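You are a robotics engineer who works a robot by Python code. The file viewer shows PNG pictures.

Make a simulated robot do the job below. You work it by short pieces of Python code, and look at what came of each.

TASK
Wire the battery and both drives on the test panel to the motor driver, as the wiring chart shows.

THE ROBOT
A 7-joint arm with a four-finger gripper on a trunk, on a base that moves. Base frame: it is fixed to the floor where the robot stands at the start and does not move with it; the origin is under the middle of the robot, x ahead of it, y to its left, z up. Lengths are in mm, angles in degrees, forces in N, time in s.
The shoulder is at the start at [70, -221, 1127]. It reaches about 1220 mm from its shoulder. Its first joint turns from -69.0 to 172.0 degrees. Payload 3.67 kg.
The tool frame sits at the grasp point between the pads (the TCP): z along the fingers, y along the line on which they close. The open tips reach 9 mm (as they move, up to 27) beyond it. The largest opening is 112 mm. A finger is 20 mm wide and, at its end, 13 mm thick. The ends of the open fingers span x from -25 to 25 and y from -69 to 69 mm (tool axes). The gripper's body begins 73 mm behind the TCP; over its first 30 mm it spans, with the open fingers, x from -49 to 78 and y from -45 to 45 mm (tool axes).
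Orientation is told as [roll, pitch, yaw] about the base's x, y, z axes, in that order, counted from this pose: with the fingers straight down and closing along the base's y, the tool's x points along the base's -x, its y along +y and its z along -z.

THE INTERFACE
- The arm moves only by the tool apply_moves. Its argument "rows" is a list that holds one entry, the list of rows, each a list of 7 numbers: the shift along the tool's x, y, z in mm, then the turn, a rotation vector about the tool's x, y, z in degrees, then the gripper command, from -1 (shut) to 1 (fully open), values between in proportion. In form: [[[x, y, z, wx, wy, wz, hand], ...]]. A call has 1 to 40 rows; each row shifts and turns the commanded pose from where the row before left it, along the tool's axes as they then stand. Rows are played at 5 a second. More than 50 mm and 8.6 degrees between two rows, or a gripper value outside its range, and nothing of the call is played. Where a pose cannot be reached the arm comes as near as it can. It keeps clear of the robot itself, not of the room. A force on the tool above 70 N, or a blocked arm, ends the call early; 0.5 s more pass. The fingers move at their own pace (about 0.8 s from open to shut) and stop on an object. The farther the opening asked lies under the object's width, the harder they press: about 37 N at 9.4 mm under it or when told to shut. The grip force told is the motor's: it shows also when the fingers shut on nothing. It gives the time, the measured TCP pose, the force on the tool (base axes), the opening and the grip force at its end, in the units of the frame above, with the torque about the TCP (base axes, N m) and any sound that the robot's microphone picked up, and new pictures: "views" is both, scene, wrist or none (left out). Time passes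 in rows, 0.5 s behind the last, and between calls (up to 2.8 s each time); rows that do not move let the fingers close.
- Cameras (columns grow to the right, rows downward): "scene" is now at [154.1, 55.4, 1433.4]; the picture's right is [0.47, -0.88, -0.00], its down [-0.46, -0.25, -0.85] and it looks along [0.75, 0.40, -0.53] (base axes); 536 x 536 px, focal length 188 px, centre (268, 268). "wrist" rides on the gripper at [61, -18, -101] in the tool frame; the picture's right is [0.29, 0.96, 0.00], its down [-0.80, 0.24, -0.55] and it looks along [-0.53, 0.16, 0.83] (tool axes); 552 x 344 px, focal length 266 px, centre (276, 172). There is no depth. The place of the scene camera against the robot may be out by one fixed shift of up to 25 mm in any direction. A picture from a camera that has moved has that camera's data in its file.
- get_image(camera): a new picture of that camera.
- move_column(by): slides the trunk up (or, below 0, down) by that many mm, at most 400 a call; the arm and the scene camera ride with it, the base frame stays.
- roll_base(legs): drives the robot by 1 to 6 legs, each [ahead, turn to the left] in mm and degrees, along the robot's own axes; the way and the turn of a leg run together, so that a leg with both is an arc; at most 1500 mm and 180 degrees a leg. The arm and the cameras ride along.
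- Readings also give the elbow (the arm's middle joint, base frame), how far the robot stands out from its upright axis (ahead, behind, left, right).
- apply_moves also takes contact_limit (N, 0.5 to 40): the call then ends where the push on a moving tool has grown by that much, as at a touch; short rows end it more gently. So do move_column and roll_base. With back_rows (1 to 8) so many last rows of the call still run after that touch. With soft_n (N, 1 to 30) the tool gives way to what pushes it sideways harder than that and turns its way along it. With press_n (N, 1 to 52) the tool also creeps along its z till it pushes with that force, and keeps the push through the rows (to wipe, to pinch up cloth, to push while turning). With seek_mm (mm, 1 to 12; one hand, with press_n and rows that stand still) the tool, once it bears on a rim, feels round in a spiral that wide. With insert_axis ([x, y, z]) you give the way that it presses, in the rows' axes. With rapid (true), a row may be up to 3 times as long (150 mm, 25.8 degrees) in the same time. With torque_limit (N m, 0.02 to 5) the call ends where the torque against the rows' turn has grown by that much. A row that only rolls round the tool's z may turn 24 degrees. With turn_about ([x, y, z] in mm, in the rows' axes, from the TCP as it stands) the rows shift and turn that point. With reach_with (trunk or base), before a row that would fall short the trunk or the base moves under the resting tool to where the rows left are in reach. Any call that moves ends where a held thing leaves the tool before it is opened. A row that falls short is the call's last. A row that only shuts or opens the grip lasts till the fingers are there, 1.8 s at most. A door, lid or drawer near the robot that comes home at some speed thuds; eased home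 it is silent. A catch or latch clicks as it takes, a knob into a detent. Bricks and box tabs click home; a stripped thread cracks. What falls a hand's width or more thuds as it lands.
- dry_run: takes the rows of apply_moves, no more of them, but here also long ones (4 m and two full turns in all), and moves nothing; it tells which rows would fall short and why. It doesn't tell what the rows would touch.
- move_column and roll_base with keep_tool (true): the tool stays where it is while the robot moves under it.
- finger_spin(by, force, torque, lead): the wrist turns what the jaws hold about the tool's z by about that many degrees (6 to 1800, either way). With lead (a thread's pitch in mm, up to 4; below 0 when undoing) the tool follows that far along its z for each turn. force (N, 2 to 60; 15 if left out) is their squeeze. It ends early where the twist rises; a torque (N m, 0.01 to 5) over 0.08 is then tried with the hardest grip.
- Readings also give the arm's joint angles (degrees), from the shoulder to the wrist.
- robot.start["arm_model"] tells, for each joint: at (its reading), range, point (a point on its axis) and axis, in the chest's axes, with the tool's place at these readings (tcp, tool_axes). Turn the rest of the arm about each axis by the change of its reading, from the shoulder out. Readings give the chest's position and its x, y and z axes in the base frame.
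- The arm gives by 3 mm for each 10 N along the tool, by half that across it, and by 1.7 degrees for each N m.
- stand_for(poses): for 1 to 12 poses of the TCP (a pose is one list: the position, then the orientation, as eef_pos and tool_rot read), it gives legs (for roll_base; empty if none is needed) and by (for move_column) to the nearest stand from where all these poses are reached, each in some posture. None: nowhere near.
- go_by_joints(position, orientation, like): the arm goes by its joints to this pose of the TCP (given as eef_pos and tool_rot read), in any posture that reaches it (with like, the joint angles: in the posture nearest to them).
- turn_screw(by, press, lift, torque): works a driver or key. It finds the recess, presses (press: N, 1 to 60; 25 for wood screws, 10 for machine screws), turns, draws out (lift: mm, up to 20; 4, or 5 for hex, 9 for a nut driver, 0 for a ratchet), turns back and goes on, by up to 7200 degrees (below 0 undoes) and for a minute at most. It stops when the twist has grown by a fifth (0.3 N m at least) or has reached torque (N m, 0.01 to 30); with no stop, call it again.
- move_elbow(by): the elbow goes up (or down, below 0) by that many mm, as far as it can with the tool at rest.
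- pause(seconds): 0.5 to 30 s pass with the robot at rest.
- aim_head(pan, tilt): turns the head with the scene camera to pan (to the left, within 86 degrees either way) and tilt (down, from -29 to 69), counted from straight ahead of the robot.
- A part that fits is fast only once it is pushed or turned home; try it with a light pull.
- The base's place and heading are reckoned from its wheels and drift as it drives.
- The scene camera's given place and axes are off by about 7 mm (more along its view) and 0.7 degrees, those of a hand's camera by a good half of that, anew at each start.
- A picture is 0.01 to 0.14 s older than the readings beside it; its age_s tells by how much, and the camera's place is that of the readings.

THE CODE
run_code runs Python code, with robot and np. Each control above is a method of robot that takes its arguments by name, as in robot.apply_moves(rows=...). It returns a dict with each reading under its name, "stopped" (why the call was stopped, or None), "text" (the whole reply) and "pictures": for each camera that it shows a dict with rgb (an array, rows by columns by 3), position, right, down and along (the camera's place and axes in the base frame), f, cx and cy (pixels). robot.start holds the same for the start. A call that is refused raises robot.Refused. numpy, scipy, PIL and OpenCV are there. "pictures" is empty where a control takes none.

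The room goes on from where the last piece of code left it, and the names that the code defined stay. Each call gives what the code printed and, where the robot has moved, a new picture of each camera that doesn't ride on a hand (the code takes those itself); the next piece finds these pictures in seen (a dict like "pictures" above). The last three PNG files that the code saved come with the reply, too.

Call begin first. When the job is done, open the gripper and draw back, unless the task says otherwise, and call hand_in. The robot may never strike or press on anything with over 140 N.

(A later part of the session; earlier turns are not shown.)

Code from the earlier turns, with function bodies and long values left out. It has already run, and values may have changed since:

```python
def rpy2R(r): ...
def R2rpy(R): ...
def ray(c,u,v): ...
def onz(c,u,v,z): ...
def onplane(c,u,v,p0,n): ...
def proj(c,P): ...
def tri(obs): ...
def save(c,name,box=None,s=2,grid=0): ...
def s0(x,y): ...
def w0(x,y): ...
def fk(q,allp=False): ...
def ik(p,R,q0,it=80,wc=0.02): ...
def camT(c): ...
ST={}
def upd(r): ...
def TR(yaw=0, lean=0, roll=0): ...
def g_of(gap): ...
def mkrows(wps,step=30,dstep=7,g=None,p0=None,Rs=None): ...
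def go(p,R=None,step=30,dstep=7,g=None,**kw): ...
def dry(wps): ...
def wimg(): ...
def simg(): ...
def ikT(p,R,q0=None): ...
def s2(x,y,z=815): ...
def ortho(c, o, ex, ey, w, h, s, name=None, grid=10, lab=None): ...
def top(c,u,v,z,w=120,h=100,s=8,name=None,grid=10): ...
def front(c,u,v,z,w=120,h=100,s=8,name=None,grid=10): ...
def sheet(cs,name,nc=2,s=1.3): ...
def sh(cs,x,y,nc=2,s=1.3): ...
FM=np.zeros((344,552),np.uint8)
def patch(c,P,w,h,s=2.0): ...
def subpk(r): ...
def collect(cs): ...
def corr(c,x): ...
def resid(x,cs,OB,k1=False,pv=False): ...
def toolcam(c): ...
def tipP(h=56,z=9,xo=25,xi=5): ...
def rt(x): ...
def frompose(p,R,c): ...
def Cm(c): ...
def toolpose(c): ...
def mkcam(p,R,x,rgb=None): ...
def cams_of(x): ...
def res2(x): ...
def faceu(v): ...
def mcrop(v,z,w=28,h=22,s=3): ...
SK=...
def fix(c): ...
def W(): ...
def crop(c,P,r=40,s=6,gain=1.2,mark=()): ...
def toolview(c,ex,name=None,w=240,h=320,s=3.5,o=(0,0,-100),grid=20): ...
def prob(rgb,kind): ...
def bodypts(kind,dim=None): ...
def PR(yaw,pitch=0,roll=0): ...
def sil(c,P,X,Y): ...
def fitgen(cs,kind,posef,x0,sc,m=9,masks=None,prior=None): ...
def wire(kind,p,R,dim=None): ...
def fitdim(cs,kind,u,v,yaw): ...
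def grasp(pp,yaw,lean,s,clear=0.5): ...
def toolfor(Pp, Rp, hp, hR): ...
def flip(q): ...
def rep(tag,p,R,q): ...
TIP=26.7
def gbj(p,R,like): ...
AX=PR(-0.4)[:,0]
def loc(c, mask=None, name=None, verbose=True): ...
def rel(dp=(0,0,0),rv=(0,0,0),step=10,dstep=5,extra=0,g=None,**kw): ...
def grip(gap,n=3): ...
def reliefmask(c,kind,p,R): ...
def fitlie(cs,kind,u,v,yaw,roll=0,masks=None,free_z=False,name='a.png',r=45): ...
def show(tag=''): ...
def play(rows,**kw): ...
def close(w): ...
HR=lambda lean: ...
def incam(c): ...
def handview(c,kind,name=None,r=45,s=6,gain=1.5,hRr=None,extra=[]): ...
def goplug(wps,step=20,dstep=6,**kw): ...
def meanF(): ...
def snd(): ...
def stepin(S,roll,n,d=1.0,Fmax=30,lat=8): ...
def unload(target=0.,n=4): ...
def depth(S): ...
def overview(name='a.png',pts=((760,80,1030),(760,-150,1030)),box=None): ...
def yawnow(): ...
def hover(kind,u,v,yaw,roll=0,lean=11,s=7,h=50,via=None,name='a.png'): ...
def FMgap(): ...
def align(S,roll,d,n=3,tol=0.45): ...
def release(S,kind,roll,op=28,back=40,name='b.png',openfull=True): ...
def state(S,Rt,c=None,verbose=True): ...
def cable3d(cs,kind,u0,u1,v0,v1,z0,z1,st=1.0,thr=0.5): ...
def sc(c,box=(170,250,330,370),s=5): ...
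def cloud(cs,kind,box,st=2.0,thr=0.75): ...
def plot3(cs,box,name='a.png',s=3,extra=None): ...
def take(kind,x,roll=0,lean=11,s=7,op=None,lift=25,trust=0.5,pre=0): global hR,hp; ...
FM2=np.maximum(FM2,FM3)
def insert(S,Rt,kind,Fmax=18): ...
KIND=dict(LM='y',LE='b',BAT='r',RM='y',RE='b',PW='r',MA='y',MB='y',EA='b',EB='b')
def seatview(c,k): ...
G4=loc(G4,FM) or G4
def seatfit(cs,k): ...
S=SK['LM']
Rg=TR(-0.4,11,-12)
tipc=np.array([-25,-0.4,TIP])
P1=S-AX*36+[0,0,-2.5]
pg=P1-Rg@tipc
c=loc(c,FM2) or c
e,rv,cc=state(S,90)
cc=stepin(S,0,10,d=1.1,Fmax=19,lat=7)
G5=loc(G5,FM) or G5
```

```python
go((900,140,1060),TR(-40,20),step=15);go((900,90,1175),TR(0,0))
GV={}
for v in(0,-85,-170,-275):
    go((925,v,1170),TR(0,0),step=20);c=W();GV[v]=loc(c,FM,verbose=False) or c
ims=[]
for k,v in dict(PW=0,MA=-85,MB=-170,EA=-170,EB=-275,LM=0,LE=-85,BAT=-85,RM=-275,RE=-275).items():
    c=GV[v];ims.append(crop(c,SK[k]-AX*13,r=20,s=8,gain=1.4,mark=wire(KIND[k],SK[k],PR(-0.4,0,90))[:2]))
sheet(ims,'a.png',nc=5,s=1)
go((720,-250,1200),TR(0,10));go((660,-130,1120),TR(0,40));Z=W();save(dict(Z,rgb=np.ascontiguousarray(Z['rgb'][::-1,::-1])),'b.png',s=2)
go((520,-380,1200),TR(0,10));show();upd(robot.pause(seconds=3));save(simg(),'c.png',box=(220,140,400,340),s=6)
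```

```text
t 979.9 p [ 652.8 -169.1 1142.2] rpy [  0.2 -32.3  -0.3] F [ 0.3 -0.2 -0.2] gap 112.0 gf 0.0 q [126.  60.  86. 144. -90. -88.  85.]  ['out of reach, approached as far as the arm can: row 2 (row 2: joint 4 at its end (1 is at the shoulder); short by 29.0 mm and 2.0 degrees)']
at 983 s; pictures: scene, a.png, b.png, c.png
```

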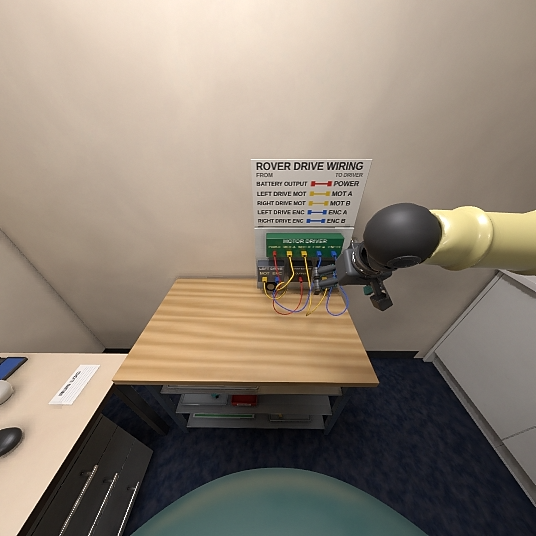

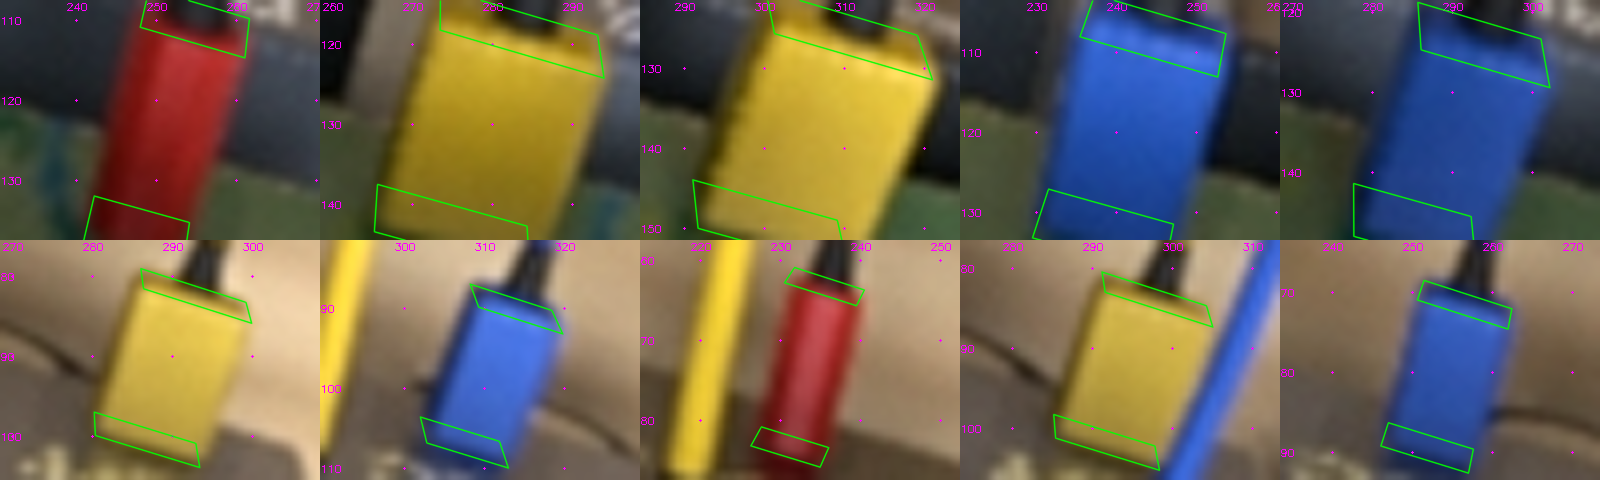

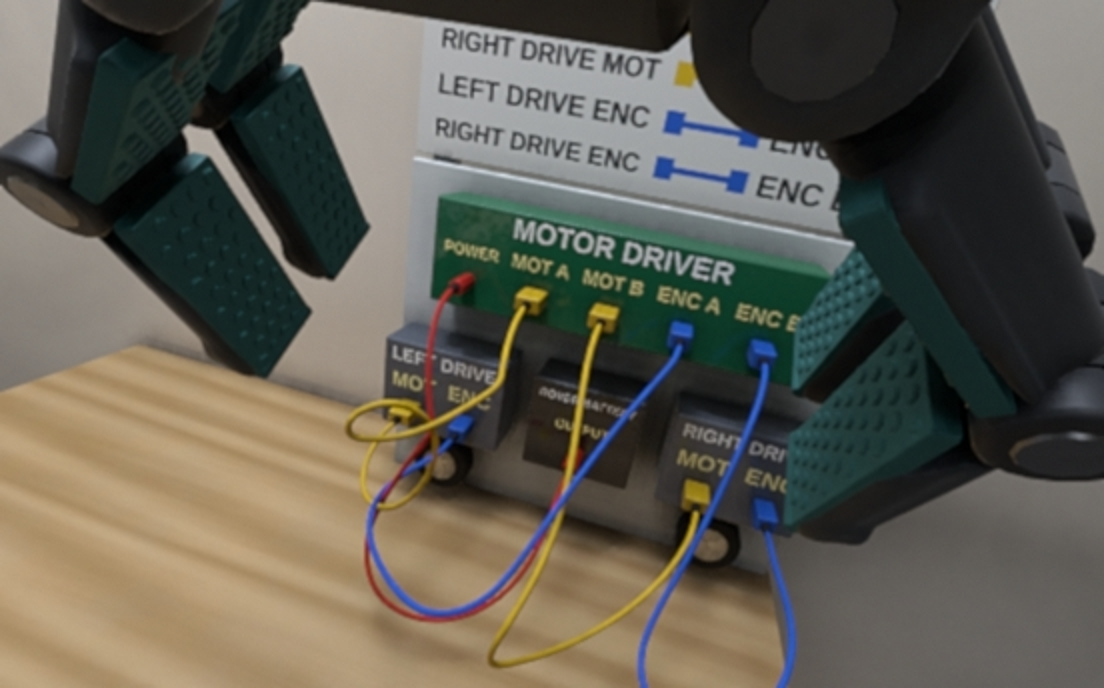

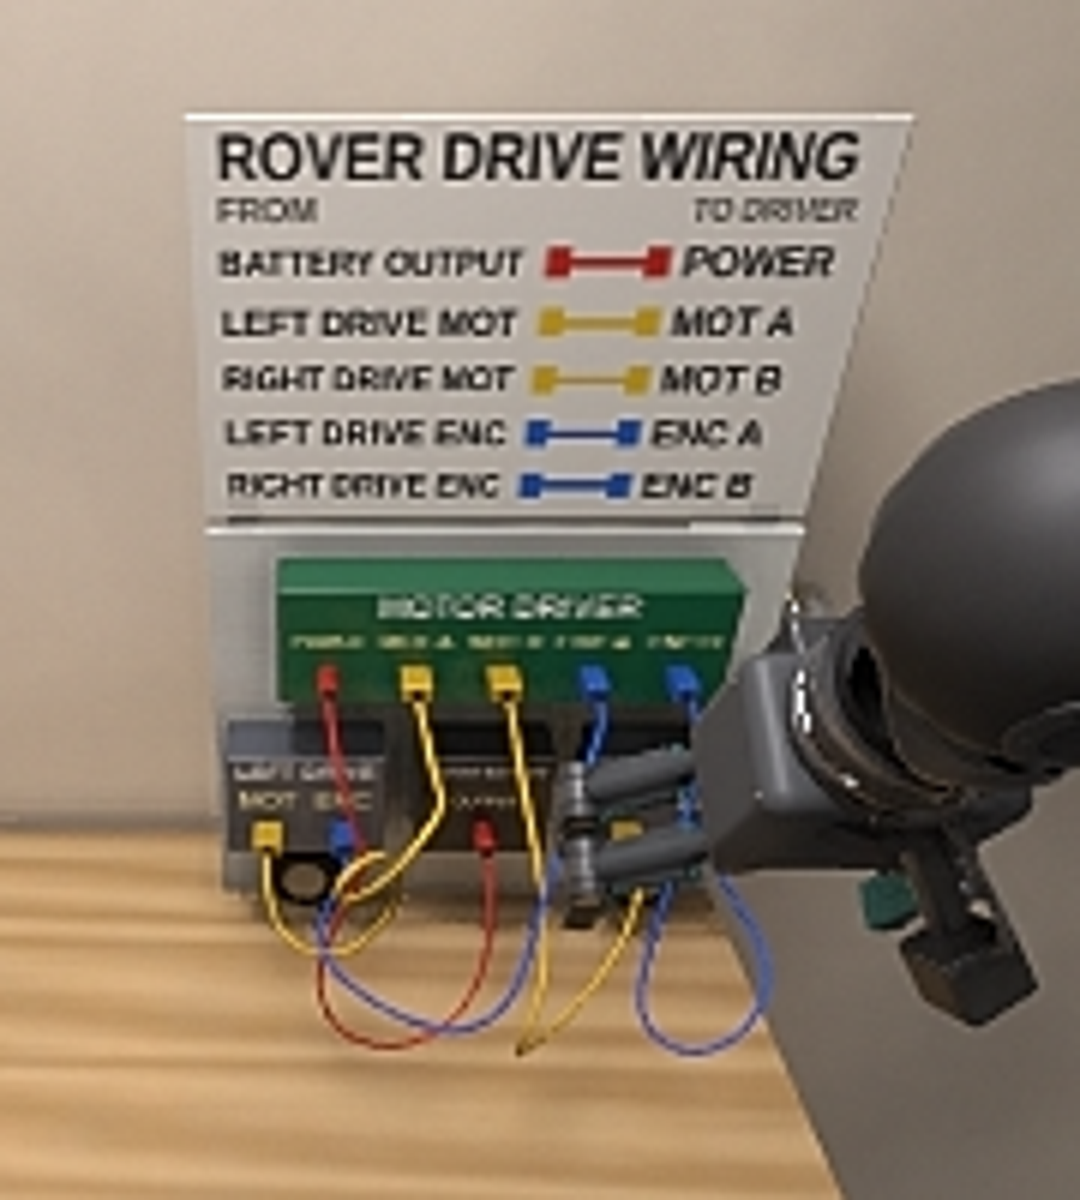

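```python
go((670,-50,1220),TR(0,10));go((570,250,1300),TR(0,0));show();upd(robot.pause(seconds=2));save(simg(),'c.png',box=(220,140,400,340),s=6)
```

```text
t 987.6 p [ 570.5  250.9 1300.1] rpy [ 0.  -0.4 -0. ] F [ 0.2 -0.3 -0.1] gap 112.0 gf 0.1 q [132.   6.  96.  99. -48. -92.  97.]  []
at 990 s; pictures: scene, c.png
```

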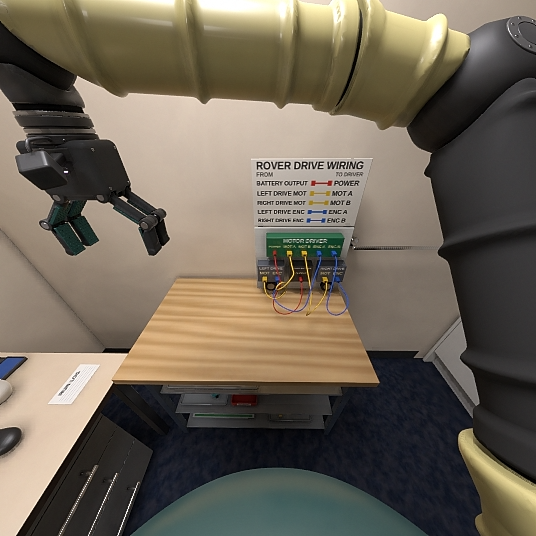

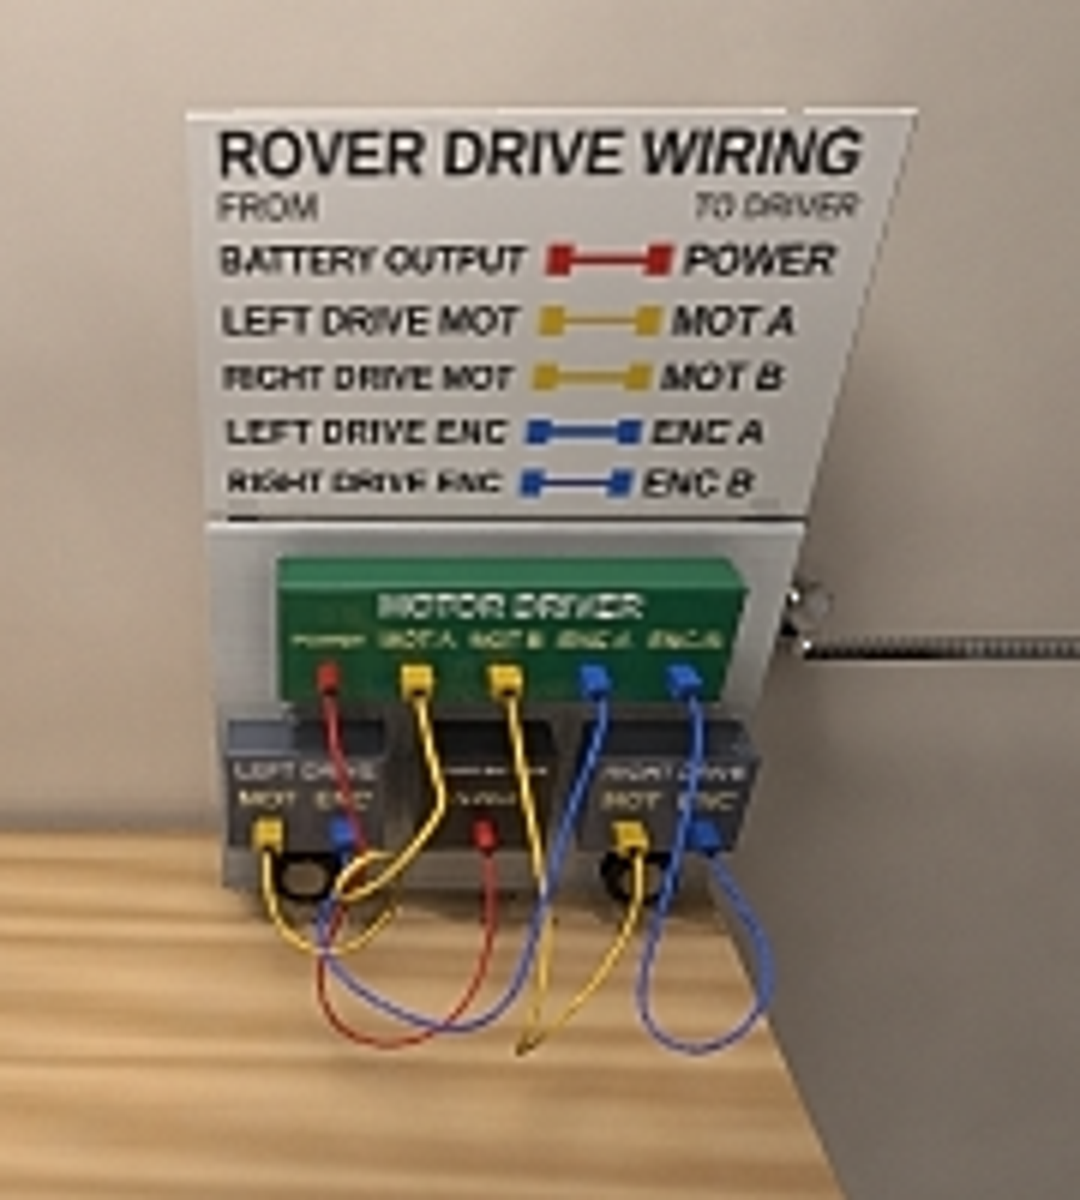

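Request:
hand_in()

```text
Handed in.
```

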